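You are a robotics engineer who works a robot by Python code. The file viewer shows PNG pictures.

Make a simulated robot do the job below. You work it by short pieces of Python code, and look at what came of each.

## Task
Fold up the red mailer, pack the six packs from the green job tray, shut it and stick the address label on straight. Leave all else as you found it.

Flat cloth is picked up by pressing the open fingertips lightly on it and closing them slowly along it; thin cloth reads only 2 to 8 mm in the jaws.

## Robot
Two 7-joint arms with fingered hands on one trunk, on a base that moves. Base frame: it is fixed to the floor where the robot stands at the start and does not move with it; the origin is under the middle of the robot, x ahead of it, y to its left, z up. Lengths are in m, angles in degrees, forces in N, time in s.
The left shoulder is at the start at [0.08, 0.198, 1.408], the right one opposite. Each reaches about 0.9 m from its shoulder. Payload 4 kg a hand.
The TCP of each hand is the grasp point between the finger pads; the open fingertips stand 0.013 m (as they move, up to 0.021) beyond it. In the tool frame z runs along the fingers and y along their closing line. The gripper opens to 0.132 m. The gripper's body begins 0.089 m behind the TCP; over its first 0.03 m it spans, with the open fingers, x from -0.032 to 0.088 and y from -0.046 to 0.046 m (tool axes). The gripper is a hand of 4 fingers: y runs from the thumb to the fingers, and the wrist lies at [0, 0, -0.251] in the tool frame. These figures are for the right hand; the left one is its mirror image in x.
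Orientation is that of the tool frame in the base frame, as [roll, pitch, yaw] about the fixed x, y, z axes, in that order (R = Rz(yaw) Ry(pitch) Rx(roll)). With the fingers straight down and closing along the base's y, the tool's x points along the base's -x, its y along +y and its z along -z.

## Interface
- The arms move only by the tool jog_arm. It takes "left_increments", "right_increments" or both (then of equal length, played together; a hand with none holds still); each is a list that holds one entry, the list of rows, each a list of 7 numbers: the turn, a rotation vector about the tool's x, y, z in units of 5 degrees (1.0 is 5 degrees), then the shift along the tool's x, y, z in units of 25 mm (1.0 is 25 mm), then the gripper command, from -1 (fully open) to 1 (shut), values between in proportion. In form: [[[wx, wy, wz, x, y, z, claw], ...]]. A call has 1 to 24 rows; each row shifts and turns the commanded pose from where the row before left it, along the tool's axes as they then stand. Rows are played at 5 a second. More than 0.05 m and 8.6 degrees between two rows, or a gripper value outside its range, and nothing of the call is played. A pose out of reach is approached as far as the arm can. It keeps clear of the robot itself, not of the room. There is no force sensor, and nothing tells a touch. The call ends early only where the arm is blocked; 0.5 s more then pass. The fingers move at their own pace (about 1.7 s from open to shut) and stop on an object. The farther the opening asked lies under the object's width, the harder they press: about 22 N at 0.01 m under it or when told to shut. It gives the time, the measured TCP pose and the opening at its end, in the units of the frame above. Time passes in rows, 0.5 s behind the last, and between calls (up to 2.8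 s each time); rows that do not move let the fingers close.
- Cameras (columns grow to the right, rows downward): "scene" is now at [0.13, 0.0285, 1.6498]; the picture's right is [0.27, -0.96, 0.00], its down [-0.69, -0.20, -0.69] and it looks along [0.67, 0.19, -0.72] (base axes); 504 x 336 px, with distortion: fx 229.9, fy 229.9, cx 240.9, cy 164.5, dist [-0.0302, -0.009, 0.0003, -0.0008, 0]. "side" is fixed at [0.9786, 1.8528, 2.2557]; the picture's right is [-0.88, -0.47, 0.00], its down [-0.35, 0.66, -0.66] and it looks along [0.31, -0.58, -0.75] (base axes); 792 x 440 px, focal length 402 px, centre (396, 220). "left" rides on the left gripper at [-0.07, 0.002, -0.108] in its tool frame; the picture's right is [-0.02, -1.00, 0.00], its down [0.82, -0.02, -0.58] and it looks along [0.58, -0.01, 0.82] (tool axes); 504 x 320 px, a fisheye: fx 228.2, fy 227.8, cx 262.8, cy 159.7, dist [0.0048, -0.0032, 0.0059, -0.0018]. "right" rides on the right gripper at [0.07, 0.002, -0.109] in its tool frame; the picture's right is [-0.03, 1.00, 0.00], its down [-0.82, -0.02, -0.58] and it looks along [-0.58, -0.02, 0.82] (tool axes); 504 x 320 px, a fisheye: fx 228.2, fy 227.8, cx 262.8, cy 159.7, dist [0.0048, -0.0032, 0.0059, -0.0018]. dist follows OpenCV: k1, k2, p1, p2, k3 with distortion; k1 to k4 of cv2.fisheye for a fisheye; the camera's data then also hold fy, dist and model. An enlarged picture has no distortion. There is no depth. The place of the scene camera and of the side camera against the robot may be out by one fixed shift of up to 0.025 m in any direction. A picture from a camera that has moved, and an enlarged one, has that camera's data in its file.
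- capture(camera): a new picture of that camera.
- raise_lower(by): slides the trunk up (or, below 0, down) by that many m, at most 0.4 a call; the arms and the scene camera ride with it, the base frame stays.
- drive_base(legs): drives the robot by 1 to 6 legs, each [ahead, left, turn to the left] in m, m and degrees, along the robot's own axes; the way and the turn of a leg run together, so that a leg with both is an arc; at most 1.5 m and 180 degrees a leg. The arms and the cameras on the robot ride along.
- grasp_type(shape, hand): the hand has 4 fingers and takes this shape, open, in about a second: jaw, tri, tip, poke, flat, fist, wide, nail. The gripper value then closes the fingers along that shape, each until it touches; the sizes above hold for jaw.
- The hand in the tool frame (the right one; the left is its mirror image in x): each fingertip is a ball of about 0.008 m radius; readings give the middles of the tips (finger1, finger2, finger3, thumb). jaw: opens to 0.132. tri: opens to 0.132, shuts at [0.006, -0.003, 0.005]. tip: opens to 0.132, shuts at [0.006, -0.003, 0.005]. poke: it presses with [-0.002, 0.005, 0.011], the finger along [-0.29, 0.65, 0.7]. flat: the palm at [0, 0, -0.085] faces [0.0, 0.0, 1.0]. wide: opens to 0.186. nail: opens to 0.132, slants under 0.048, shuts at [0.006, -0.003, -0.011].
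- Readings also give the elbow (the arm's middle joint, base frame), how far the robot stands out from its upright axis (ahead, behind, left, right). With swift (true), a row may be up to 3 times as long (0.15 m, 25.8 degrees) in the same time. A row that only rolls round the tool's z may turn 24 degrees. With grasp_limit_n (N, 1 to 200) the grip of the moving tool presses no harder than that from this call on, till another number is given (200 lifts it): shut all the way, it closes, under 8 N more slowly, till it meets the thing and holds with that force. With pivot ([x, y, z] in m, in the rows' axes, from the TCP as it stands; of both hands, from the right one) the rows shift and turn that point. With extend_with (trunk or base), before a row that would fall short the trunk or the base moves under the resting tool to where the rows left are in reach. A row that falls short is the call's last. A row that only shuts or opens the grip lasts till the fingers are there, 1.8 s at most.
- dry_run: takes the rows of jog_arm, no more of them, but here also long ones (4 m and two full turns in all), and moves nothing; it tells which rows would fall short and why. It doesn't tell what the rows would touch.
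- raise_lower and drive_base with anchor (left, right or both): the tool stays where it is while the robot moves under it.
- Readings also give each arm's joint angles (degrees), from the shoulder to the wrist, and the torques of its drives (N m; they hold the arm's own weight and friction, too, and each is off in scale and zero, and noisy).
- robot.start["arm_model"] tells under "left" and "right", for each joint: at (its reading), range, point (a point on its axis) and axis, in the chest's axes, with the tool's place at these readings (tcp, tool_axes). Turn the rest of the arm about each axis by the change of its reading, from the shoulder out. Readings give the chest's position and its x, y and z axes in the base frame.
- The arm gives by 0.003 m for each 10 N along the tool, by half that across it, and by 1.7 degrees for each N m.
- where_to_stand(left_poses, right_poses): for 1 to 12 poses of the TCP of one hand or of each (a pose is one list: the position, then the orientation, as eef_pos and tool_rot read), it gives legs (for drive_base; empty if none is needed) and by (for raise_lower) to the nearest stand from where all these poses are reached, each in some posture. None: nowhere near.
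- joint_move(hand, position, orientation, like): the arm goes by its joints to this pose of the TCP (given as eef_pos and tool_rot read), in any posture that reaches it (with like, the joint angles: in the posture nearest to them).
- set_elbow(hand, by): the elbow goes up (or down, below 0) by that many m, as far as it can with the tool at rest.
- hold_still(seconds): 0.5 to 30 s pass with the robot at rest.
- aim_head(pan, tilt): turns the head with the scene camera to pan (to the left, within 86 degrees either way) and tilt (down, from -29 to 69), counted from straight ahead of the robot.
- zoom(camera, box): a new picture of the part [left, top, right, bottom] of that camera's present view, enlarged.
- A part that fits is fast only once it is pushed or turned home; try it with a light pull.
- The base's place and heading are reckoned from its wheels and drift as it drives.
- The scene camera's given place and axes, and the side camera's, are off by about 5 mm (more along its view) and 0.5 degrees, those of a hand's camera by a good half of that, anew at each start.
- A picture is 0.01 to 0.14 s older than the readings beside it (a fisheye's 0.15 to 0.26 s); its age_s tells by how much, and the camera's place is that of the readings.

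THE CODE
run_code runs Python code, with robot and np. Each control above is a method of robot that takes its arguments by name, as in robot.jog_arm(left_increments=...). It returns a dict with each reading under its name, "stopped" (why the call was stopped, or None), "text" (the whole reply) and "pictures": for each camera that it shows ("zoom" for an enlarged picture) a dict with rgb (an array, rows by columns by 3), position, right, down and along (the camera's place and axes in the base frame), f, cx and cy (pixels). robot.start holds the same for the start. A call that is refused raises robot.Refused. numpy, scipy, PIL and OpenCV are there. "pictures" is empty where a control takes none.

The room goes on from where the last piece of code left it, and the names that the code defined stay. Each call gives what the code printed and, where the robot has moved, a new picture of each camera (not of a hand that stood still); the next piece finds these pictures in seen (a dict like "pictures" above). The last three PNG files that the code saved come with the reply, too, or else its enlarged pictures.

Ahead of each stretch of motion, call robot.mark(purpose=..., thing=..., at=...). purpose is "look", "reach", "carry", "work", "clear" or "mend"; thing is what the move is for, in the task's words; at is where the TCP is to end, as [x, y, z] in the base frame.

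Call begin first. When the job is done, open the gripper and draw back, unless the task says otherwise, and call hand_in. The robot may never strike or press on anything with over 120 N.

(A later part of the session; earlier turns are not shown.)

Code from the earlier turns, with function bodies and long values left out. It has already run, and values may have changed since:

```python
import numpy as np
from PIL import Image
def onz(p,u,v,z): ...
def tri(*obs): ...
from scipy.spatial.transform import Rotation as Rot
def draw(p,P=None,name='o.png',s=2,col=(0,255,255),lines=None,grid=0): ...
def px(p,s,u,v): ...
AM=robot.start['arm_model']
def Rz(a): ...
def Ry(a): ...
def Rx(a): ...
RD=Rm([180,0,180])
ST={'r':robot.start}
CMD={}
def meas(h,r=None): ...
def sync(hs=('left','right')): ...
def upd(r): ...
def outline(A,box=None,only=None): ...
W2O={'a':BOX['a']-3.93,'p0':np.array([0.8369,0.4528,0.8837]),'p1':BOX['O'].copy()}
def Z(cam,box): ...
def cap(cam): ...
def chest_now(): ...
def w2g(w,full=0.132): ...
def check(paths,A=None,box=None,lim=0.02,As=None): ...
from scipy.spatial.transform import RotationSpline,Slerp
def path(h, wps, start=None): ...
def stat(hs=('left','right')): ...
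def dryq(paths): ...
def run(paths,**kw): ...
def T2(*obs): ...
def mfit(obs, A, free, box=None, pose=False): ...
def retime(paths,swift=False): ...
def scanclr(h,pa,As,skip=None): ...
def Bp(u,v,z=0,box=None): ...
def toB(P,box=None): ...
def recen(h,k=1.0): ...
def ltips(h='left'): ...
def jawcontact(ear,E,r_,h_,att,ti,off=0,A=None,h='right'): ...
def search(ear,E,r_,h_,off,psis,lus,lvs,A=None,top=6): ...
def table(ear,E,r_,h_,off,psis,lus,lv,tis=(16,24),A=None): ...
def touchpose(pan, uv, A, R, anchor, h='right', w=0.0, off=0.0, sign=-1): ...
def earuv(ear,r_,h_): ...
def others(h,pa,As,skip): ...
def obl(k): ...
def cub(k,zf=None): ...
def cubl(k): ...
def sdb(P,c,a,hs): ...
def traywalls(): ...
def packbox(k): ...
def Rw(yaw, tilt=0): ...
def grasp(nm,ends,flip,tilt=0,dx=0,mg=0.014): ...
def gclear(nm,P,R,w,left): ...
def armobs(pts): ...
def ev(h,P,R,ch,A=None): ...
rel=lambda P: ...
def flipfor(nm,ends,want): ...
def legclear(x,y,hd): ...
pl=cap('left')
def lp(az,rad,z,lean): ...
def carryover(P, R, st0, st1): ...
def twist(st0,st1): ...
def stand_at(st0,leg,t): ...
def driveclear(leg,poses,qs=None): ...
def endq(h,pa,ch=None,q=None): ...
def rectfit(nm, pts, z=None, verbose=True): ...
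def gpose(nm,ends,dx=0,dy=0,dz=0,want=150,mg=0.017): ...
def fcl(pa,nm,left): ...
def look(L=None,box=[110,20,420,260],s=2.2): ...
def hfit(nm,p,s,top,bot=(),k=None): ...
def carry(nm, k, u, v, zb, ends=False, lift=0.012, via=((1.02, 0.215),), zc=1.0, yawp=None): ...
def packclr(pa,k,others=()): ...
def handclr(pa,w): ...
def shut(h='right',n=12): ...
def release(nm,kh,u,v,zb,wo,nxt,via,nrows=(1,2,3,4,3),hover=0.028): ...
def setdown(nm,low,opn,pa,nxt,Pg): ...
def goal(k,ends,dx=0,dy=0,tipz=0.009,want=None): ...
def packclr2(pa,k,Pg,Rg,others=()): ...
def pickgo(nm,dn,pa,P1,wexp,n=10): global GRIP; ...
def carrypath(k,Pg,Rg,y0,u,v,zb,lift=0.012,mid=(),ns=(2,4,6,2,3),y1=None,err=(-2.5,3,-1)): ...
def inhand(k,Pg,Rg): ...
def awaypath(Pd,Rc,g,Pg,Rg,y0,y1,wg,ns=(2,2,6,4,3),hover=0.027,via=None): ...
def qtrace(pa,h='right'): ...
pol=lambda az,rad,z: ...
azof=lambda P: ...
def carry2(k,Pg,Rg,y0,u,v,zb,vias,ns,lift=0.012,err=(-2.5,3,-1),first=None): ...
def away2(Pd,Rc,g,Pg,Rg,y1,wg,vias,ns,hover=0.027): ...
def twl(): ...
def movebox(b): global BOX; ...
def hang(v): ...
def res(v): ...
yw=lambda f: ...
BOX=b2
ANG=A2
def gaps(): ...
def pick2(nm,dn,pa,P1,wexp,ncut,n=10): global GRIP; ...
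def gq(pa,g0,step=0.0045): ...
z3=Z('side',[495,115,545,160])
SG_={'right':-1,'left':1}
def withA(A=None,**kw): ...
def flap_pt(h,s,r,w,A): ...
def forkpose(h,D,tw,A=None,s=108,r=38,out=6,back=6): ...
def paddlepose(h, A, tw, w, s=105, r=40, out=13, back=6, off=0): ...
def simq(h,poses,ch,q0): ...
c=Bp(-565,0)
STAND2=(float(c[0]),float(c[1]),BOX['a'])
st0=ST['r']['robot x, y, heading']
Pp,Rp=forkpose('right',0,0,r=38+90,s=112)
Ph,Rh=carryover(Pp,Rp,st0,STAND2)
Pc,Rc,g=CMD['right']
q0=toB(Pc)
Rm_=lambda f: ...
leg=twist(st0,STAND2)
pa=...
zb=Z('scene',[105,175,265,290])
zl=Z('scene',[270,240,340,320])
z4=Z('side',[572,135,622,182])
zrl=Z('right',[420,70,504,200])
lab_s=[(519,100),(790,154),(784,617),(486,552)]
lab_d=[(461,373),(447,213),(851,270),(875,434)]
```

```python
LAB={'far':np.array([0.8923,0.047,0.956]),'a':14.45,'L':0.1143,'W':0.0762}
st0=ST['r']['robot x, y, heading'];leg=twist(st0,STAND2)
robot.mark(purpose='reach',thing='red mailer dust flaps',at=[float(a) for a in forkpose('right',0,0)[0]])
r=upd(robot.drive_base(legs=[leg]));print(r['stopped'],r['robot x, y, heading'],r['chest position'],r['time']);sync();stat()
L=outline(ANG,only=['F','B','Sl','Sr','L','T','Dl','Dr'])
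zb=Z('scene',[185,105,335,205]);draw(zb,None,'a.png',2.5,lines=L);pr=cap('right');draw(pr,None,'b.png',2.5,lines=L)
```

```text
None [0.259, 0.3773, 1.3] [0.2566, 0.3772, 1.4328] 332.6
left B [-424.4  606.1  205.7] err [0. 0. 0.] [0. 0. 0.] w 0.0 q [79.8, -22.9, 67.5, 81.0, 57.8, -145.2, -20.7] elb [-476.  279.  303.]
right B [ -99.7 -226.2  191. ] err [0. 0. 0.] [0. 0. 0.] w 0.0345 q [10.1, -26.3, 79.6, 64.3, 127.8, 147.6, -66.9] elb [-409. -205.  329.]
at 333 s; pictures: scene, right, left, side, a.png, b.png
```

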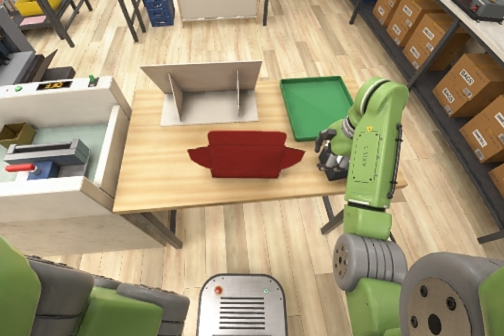

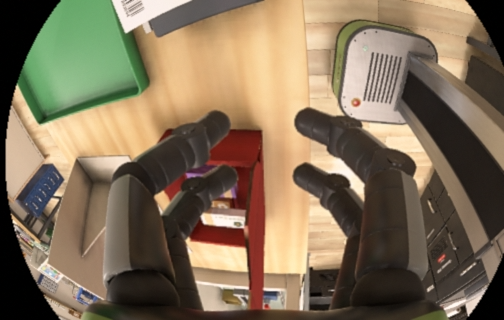

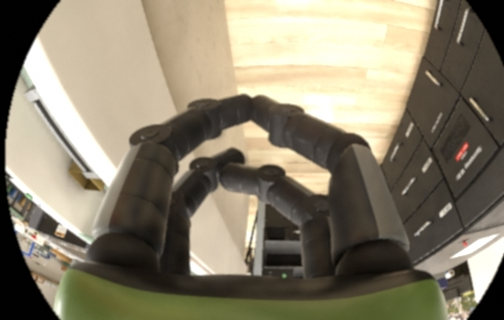

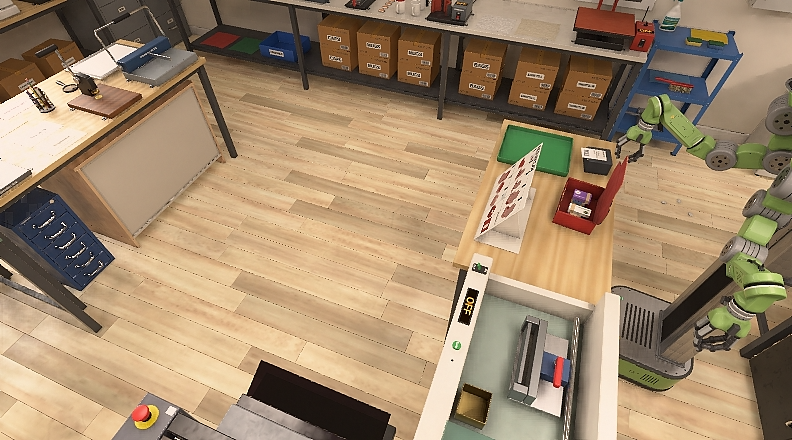

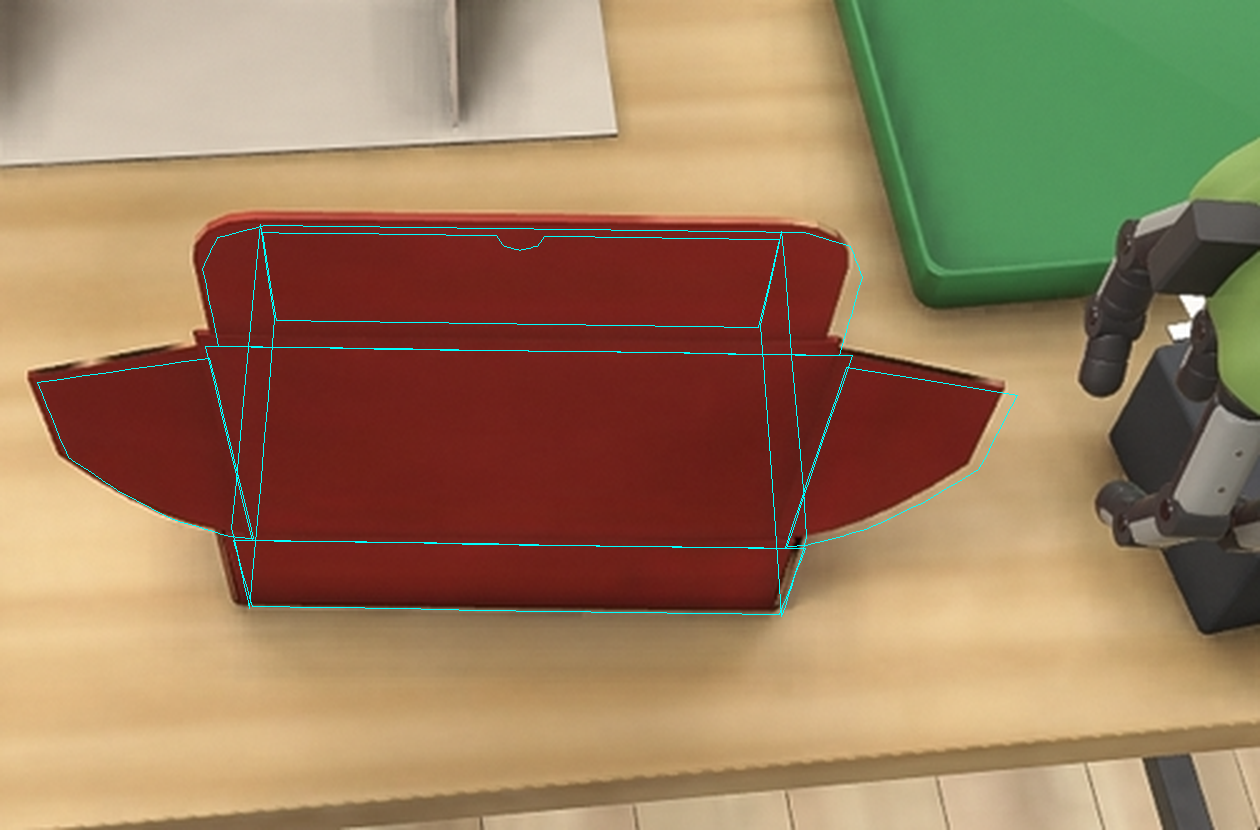

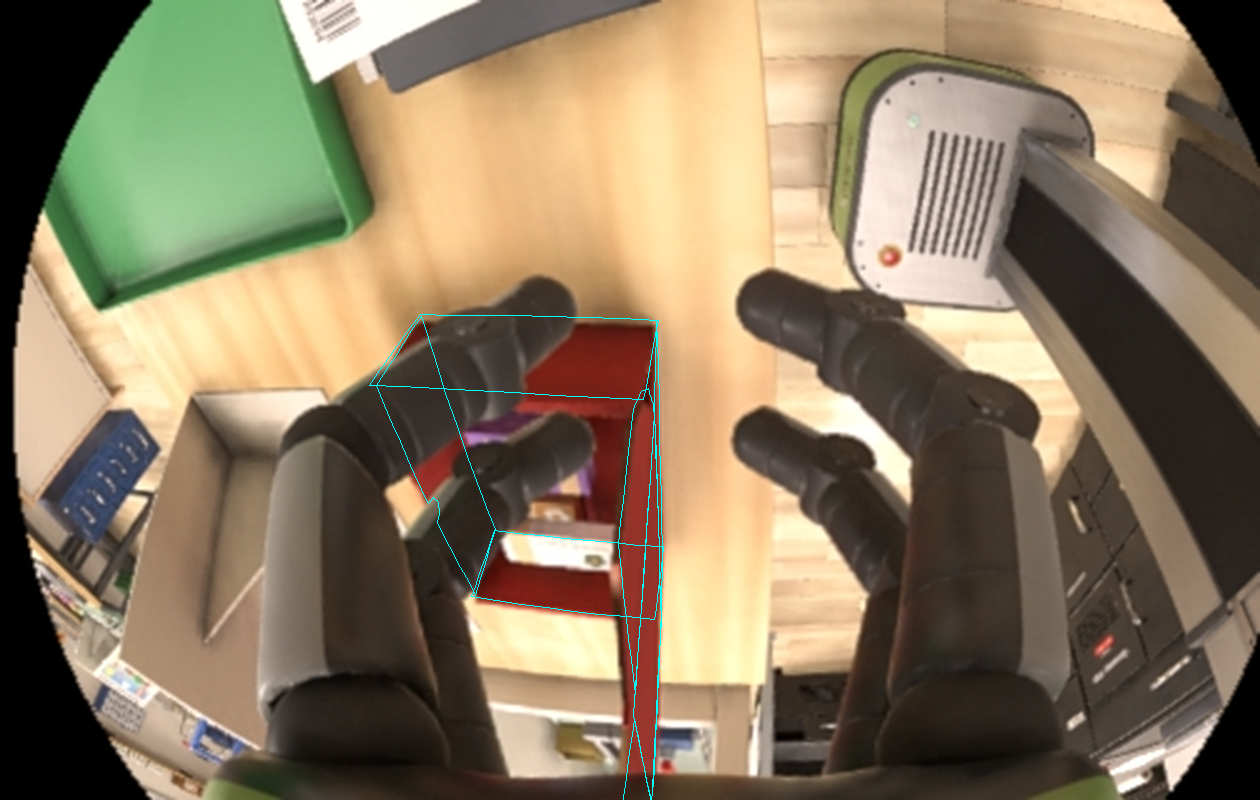

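```python
zr=Z('right',[170,110,330,320]);draw(zr,None,'b.png',2,lines=L)
obs=[(zb,2.5,'base',(-80,120.5),(238,603)),(zb,2.5,'base',(-80,-120.5),(779,610)),(zb,2.5,'L',(-308,110.5),(194,333)),(zb,2.5,'L',(-308,-110.5),(841,340)),(zb,2.5,'Dl',(-278,174.5),(28,375)),(zb,2.5,'Dr',(-278,-174.5),(1004,386)),(zb,2.5,'Dl',(-221,174.5),(60,454)),(zb,2.5,'Dr',(-221,-174.5),(969,463)),
(zb,2.5,'T',(-374.5,84),(250,217)),(zb,2.5,'T',(-374.5,-84),(795,224)),(pr,2.5,'base',(-80,-120.5),(657,326)),(pr,2.5,'F',(152.5,118.5),(474,599)),(pr,2.5,'Dr',(-278,-174.5),(613,567))]
A2,b2=mfit(obs,ANG,['L','T','Dl','Dr'],pose=True);print(b2)
W2O_old=dict(W2O);d_=b2['O']-BOX['O'];da=b2['a']-BOX['a'];print(d_,da)
draw(zb,None,'a.png',2.5,lines=outline(A2,box=b2,only=['F','B','Sl','Sr','L','T','Dl','Dr']));draw(zr,None,'b.png',2,lines=outline(A2,box=b2,only=['B','Sr','L','T','Dr']))
```

```text
[2.2 4.2 0.1] {'L': 3.1, 'T': -0.2, 'Dl': 0.7, 'Dr': 1.0} [ 0.4  0.5 -1.8  0.9  0.3 -0.  -0.5  0.6 -0.2 -0.   0.2  0.6 -0.7 -0.1 -0.4  1.1  0.6  0.1 -1.3  0.1 -1.1 -0.9 -0.1 -1.  -1.2 -4.3]
{'O': array([0.8291, 0.3848, 0.8821]), 'a': 1.0709499086496082}
[0.0022 0.0042 0.    ] 0.057211247898369066
at 333 s; pictures: a.png, b.png
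```

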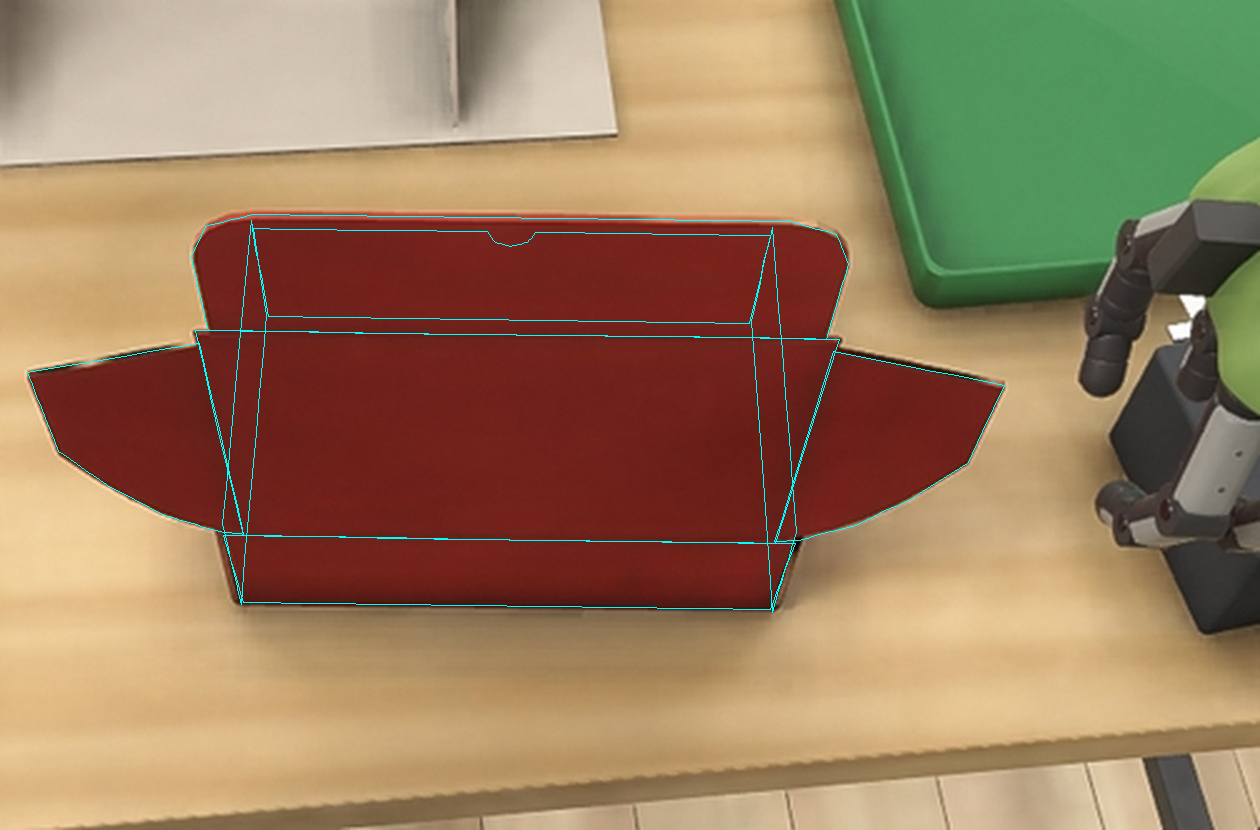

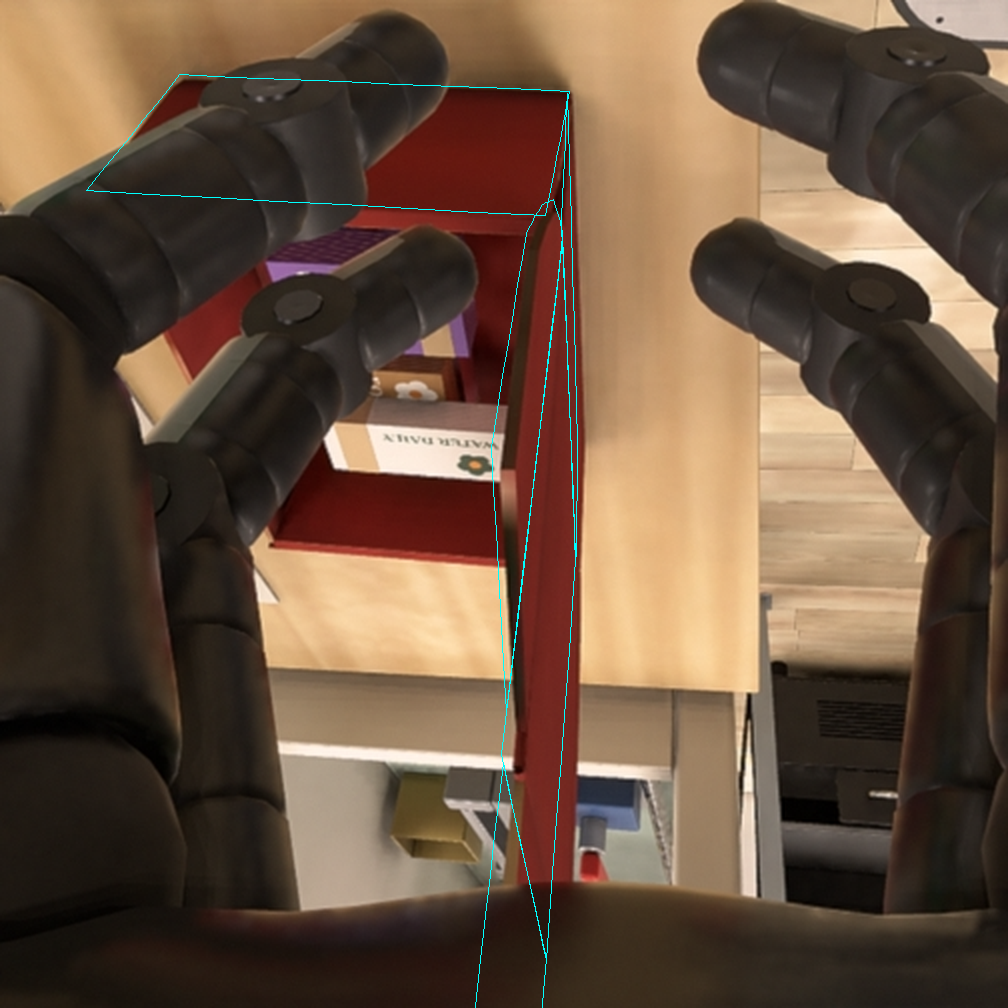

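```python
movebox(b2);ANG=dict(A2,L=2.6,T=0,Dl=0,Dr=0)
W2O['p1']=W2O['p1']+np.array([0.002,0.004,0]);LAB['far']=LAB['far']+[0.002,0.004,0]
ch=chest_now();shl=ch[0]+ch[1]@np.array(AM['left']['point'][1]);shr=ch[0]+ch[1]@np.array(AM['right']['point'][1])
PL,RL,_=CMD['left'];azl=lambda P:np.degrees(np.arctan2(P[1]-shl[1],P[0]-shl[0]));poll=lambda az,rad,z:np.array([shl[0]+rad*np.cos(np.radians(az)),shl[1]+rad*np.sin(np.radians(az)),z])
Pf,Rf=forkpose('left',0,0);Ps,Rs_=forkpose('left',0,0,r=38+75);print(azl(PL),azl(Ps),np.hypot(*(Ps-shl)[:2]))
x0=np.degrees(np.arctan2(RL[1,0],RL[0,0]));print(x0)
def lo(az,xaz,lean): return Rz(az)@Ry(-lean)@Rz(-az)@Rw(xaz-90)
go_=w2g(0.034)
pL=path('left',[(poll(58,0.41,1.09),lo(58,x0-58,12),go_,7),(poll(28,0.42,1.088),lo(28,x0-126,10),go_,9),(Ps+[0,0,0.004],Rs_,go_,7),(Pf,Rf,go_,4)])
pL=[(P,R,go_ if i>1 else 1.0) for i,(P,R,g) in enumerate(pL)]
Pr,Rr=forkpose('right',0,0);Pr0,_=forkpose('right',0,0,r=38+62)
pR=[tuple(CMD['right'])]*19+path('right',[(Pr0,Rr,None,4),(Pr,Rr,None,4)])
paths={'left':pL,'right':pR};check(paths,lim=0.035);pp=retime(paths);print(len(pp['left']),dryq(pp));qtrace(pL,'left');scanclr('left',pL[-8:],[ANG]);scanclr('right',pR[-6:],[ANG])
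```

```text
81.07043681851019 4.383143414568723 0.40618434310154644
92.89999999999999
27 rows; left/body/T 18@26, right/body/T 18@26 {'left': array([  -4.,  -15.,   61.,   77.,   75., -158., -105.]), 'right': array([ -3., -22.,  74.,  66., 127., 146., -53.])}
27 every row is in reach
radius/q2 408/-22 408/-22 408/-21 408/-21 408/-20 409/-19 410/-18 411/-18 413/-17 415/-16 417/-15 419/-14 420/-13 422/-12 422/-11 420/-12 417/-13 414/-14 411/-14 409/-14 408/-14 407/-14 406/-14 406/-15 406/-15 407/-15 409/-15
0:Dl87 1:Dl65 2:Dl45 3:Dl30 4:Dl17 5:Dl15 6:Dl15 7:Dl15
0:Dr25 1:Dr21 2:Dr17 3:Dr15 4:Dr15 5:Dr15
at 333 s; pictures: scene, side
```

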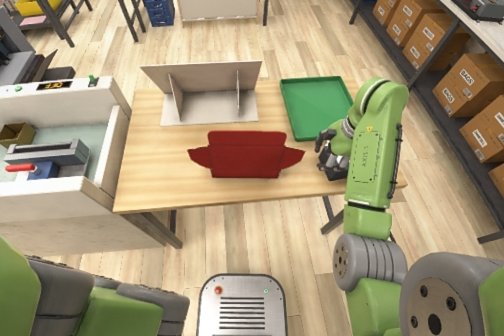

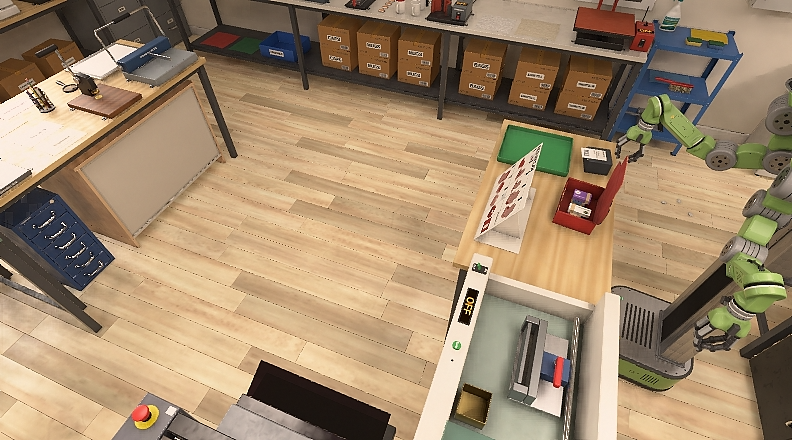

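```python
robot.mark(purpose='reach',thing='red mailer dust flaps',at=[float(a) for a in Pf])
r=run({h:p[:23] for h,p in paths.items()},grasp_limit_n=200);print(r['left_fingertips'])
ok=not r['stopped'] and r['left_gripper_width']>0.028 and all(np.linalg.norm(meas(h)[0]-CMD[h][0])<0.012 for h in('left','right'))
if ok:
    recen('left');recen('right')
    r=run({'left':path('left',[(Pf,Rf,None,4)]),'right':path('right',[(Pr,Rr,None,4)])})
L=outline(ANG,only=['B','L','T','Dl','Dr'])
zr=Z('right',[150,60,380,300]);zl=Z('left',[150,60,380,300]);draw(zr,None,'a.png',2,lines=L);draw(zl,None,'b.png',2,lines=L);zb=Z('scene',[170,105,330,205]);draw(zb,None,'c.png',2.5,lines=L);print(ltips('left'),ltips('right'))
```

```text
left B [-90.  222.4 188.5] err [ 1.5 -1.1 -0.6] [0.3 0.  0.1] w 0.0327 q [7.0, -22.1, 76.4, 63.9, 67.3, -148.1, -124.5] elb [-403.  212.  327.]
right B [ -92.1 -211.4  184.2] err [-0.6 -0.9 -0.9] [0.1 0.1 0.2] w 0.0345 q [6.8, -23.9, 77.1, 64.4, 128.2, 146.7, -63.0] elb [-404. -208.  326.]
[[-0.0182, 0.0253, 0.0056], [0.0174, 0.0244, 0.0051], [0.0179, -0.0255, 0.0046], [-0.0175, -0.0251, 0.0046]]
left B [-91.7 150.5 187.8] err [-0.3  2.   2.7] [ 0.2 -0.1  0.2] w 0.0327 q [-3.8, -23.9, 77.4, 64.3, 63.5, -144.6, -116.8] elb [-409.  191.  325.]
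right B [ -88.7 -148.3  186.9] err [2.8 0.2 1.8] [0.  0.1 0.2] w 0.0345 q [-2.8, -22.3, 74.6, 66.5, 126.8, 147.1, -54.1] elb [-402. -191.  320.]
[[-116.1  168.   177.7]
 [-115.6  132.6  181.9]
 [ -66.   132.3  187.8]
 [ -66.1  167.5  184.1]] [[-111.6 -165.8  177.1]
 [-113.6 -130.6  181.6]
 [ -64.2 -129.6  187.1]
 [ -64.1 -165.5  183. ]]
at 339 s; pictures: scene, right, left, side, a.png, b.png, c.png
```

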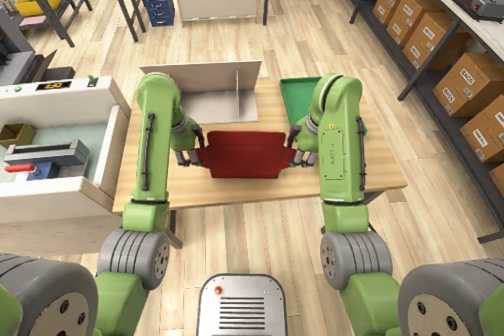

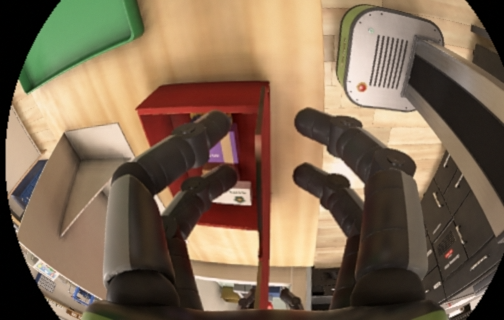

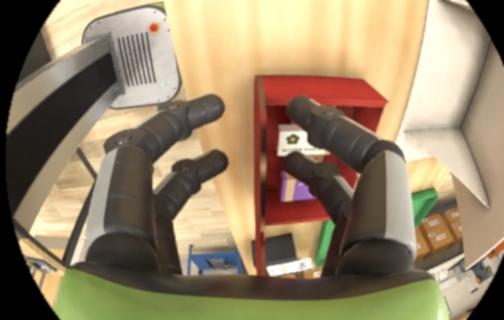

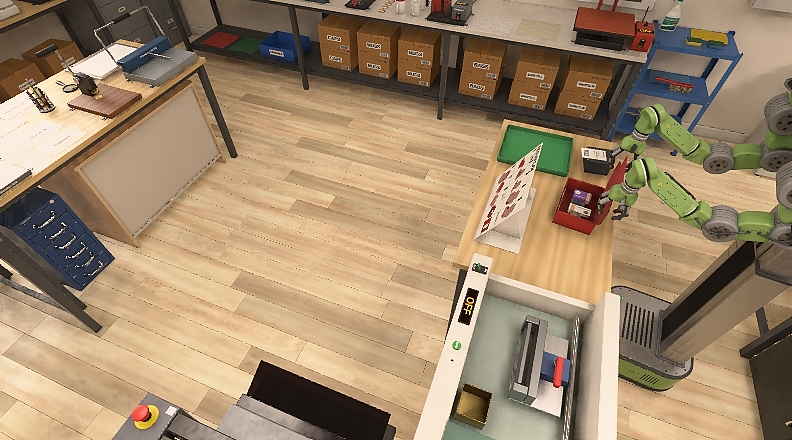

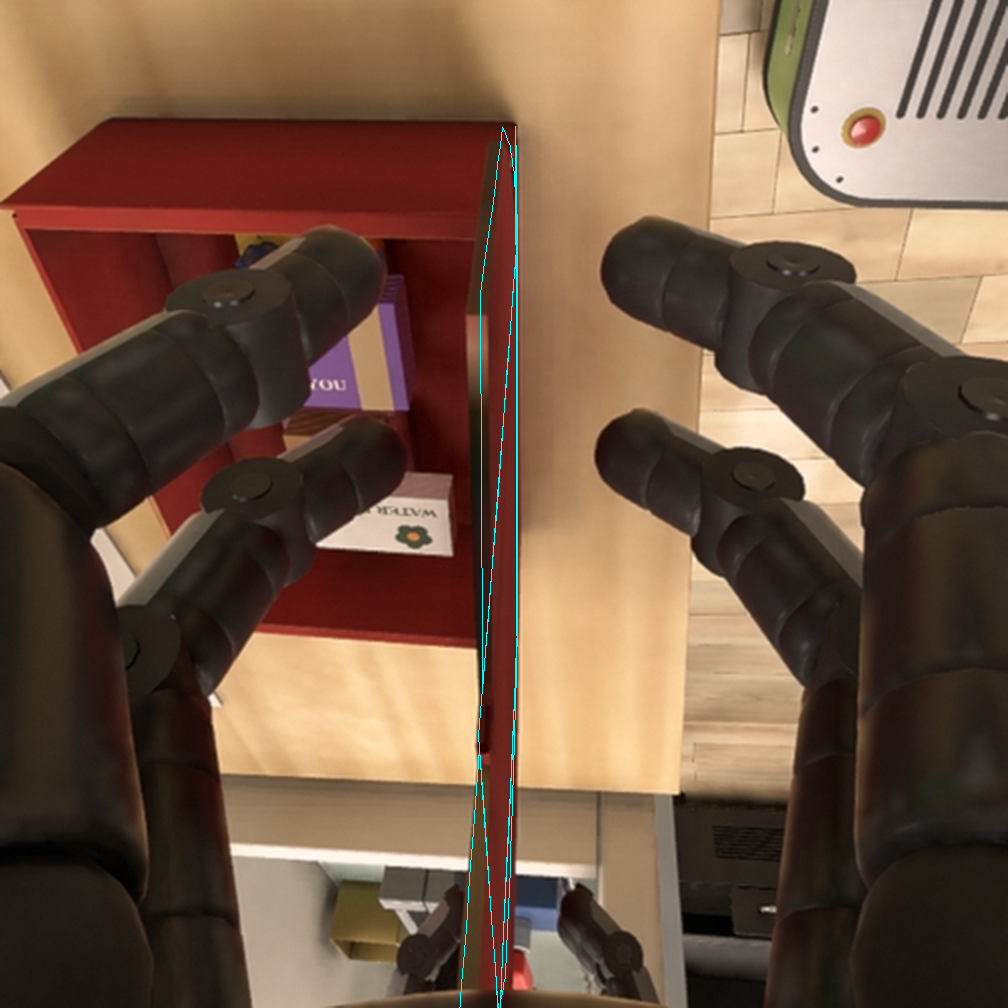

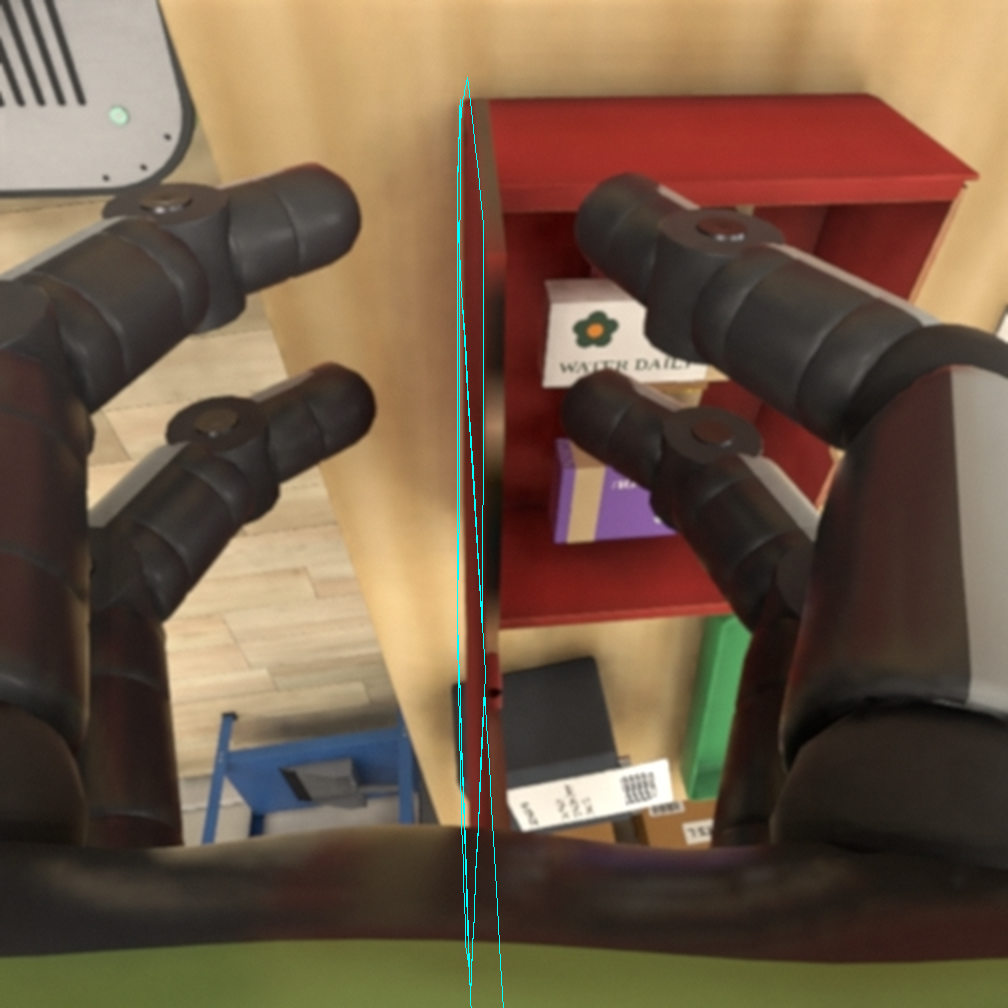

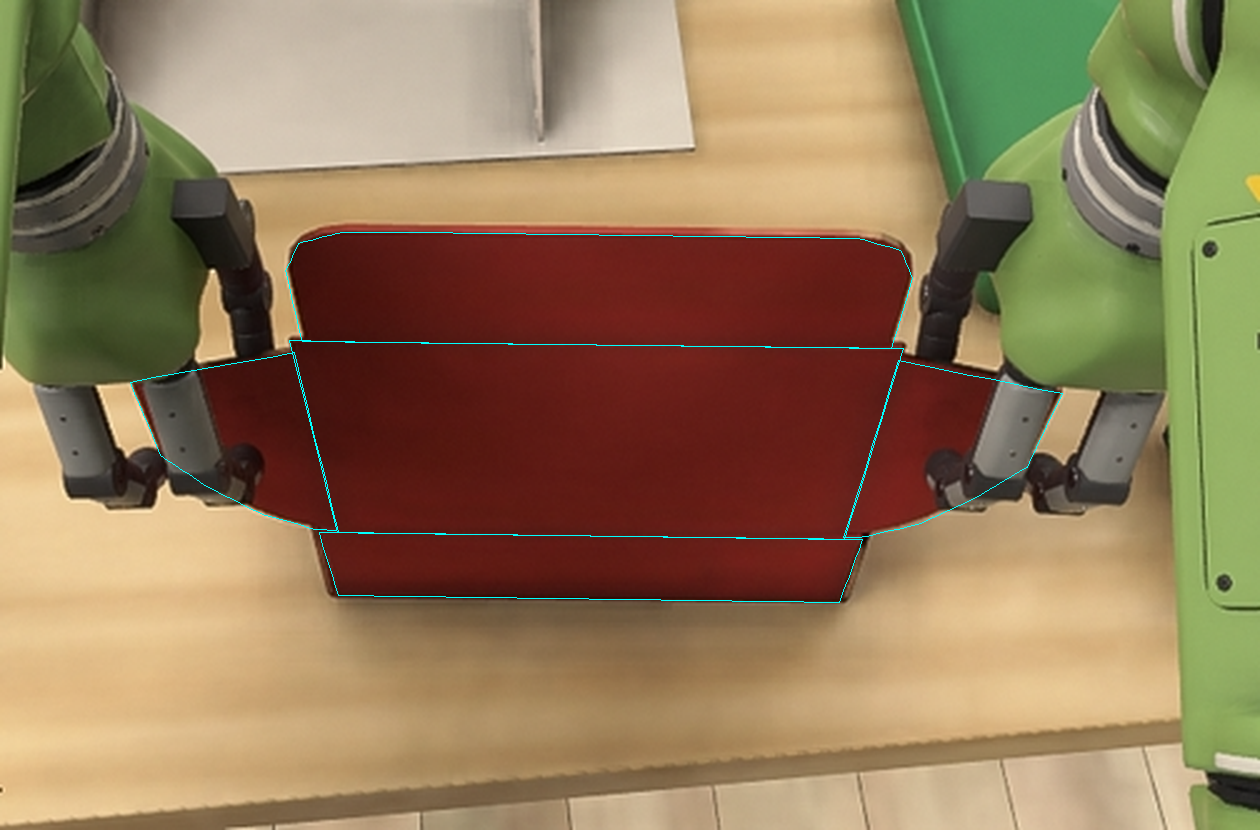

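```python
print(T2((zr,2,477,316),(zb,2.5,1061,392)),T2((zl,2,492,258),(zb,2.5,131,381)))
print(T2((zr,2,483,750),(zb,2.5,905,344)),T2((zl,2,493,700),(zb,2.5,289,338)))
print(flap_pt('right',124.5,64.5,-1,ANG),flap_pt('left',124.5,64.5,-1,ANG),flap_pt('right',154.5,0,-1,ANG))
zl2=Z('left',[215,70,310,190]);draw(zl2,None,'b.png',2,lines=outline(ANG,only=['Dl']))
```

```text
(array([ -90.9, -173.2,  199.3]), array([0.6, 0.6])) (array([-91.1, 172.6, 200.4]), array([1.5, 1.5]))
(array([ -92.3, -110.6,  229.2]), array([0.6, 0.6])) (array([-91.9, 110. , 230.3]), array([1.1, 1.1]))
[ -91.6195 -174.5     196.6111] [-91.6195 174.5    196.6111] [ -92.8757 -110.      226.5848]
at 339 s; pictures: b.png
```

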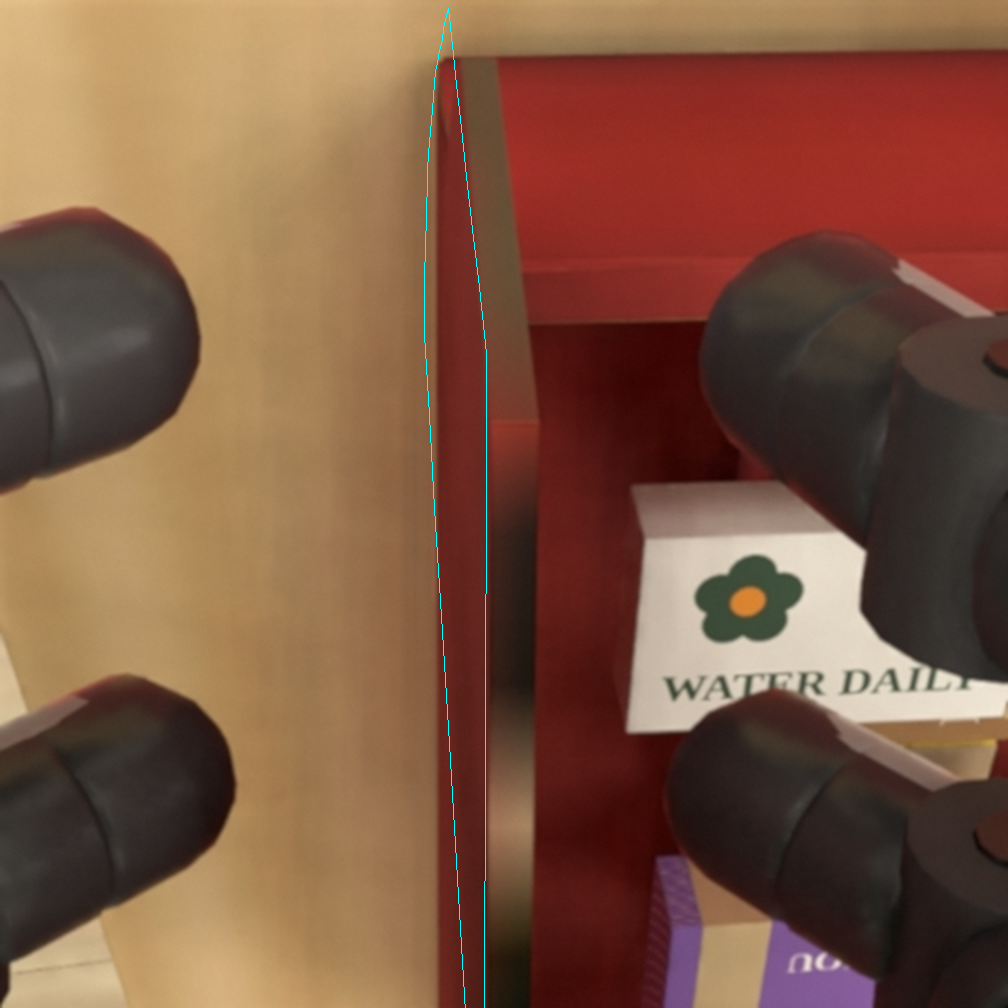

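```python
BOX['O']=BOX['O']+[0,0,0.002];recen('left');recen('right')
HS=('left','right')
pre={h:[(*forkpose(h,0,0,r=37),CMD[h][2])] for h in HS}
seq=[(1,5),(4,12),(10,20),(17,27),(24,34),(31,41),(38,48),(45,54),(50,59),(53,62)]
tws={h:[(*forkpose(h,D,tw,r=37),1.0) for D,tw in seq] for h in HS};As=[withA(D=D) for D,_ in seq]
check(tws,As=As);others('right',tws['right'],As,['Dr']);print(dryq({h:pre[h]+tws[h] for h in HS}))
```

```text
10 rows; right/tip/Dr -5@2, left/tip/Dl -5@2, right/fing/Dr 3@2, left/fing/Dl 3@2, right/body/T 14@9, left/body/T 14@9 {'left': array([  -7.,   -5.,   64.,   59.,   73., -160., -164.]), 'right': array([  -7.,  -13.,   83.,   40.,  128.,  142., -109.])}
0:L10 1:L9 2:L9 3:L9 4:L9 5:L9 6:L9 7:L9 8:L9 9:L9
every row is in reach
at 339 s; pictures: scene, side
```

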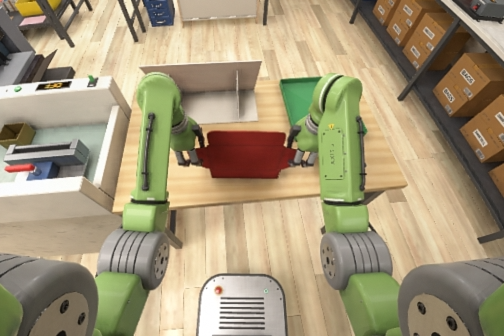

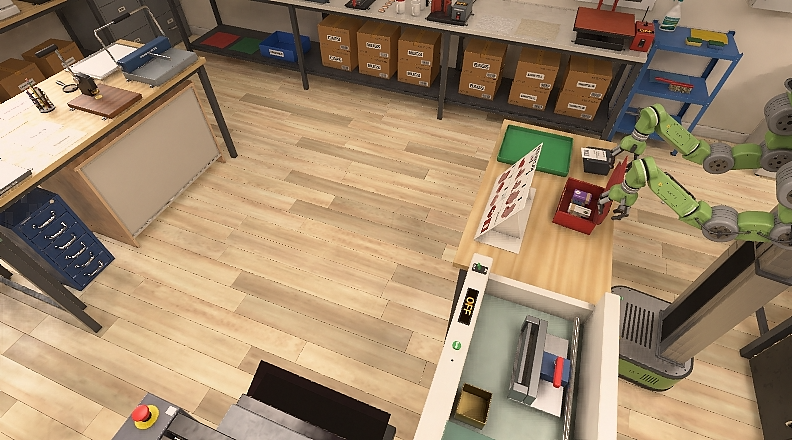

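```python
def forkpose(h,D,tw,A=None,s=108,r=38,out=6,back=6):
    A=withA(A,D=D);sg=SG_[h];lam=A['L']+A['B']-90;R=Rz(BOX['a'])@Ry(lam)@Rz(-sg*tw)@Ry(-lam-back)@Rx(-sg*out)@Rz(90)@RD
    return Bp(*flap_pt(h,s,r,-1,A))-R[:,2]*0.005,R
tws={h:[(*forkpose(h,D,tw,r=37),1.0) for D,tw in seq] for h in HS};d=dryq({h:pre[h]+tws[h] for h in HS});print(d)
def shut2(g=1.0,**kw):
    r=upd(robot.jog_arm(left_increments=[[[0,0,0,0,0,0,g]]],right_increments=[[[0,0,0,0,0,0,g]]],**kw))
    for h in HS:CMD[h][2]=g;print(h,r[h+'_gripper_width'],np.round(np.array(r[h+'_fingertips'])*1000,1).tolist())
    return r
def views(A=None,only=['F','B','Sl','Sr','L','T','Dl','Dr']):
    global zb,z3,pl,pr
    L=outline(A or ANG,only=only);zb=Z('scene',[170,100,330,205]);draw(zb,None,'a.png',2.2,lines=L);z3=Z('side',[545,150,650,240]);draw(z3,None,'b.png',1.7,lines=L)
    pl=cap('left');pr=cap('right');i1=draw(pl,None,'c.png',1.7,lines=L);i2=draw(pr,None,'c.png',1.7,lines=L);im=Image.new('RGB',(i1.width*2,i1.height));im.paste(i1,(0,0));im.paste(i2,(i1.width,0));im.save('c.png')
if 'short' not in d:
    robot.mark(purpose='work',thing='red mailer dust flaps',at=[float(a) for a in tws['right'][-1][0]])
    r=run(pre);r=shut2();r=run(tws);print(ltips('left'),ltips('right'));views(withA(D=53))
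```

```text
every row is in reach
left B [-92.5 146.7 184. ] err [-1.  -0.8 -1.1] [0.1 0.  0.2] w 0.0327 q [-4.2, -24.0, 77.1, 64.6, 63.2, -144.2, -116.8] elb [-408.  193.  323.]
right B [ -92.7 -149.1  185.6] err [-1.3 -1.6  0.5] [0.1 0.  0.2] w 0.0345 q [-2.9, -23.2, 74.9, 67.2, 126.7, 147.3, -54.1] elb [-405. -192.  317.]
left 0.0 [[-17.9, 8.7, 5.0], [17.9, 8.4, 4.5], [18.0, -6.1, 5.1], [-17.8, -5.2, 4.6]]
right 0.0012 [[17.7, 7.7, 6.0], [-18.4, 8.5, 4.8], [-17.8, -9.0, 6.7], [18.1, -9.9, 5.1]]
left B [-60.5 130.3 184.9] err [ 0.8 -2.4 -1.4] [ 0.1 -0.   0.5] w 0.0 q [-5.8, -5.2, 66.3, 55.5, 76.6, -159.1, -163.6] elb [-346.  185.  334.]
right B [ -62.2 -131.2  186.6] err [-0.9  1.6  0.3] [ 0.2  0.3 -0.3] w 0.0 q [-4.6, -11.9, 83.4, 38.9, 129.6, 144.4, -111.8] elb [-356. -187.  367.]
[[-48.9 145.9 178. ]
 [-78.8 125.4 181.2]
 [-72.3 114.4 182. ]
 [-43.7 135.5 178.9]] [[ -49.  -144.4  179.9]
 [ -79.9 -126.   183.7]
 [ -74.4 -115.1  184. ]
 [ -43.6 -134.4  181.8]]
at 344 s; pictures: scene, right, left, side, a.png, b.png, c.png
```

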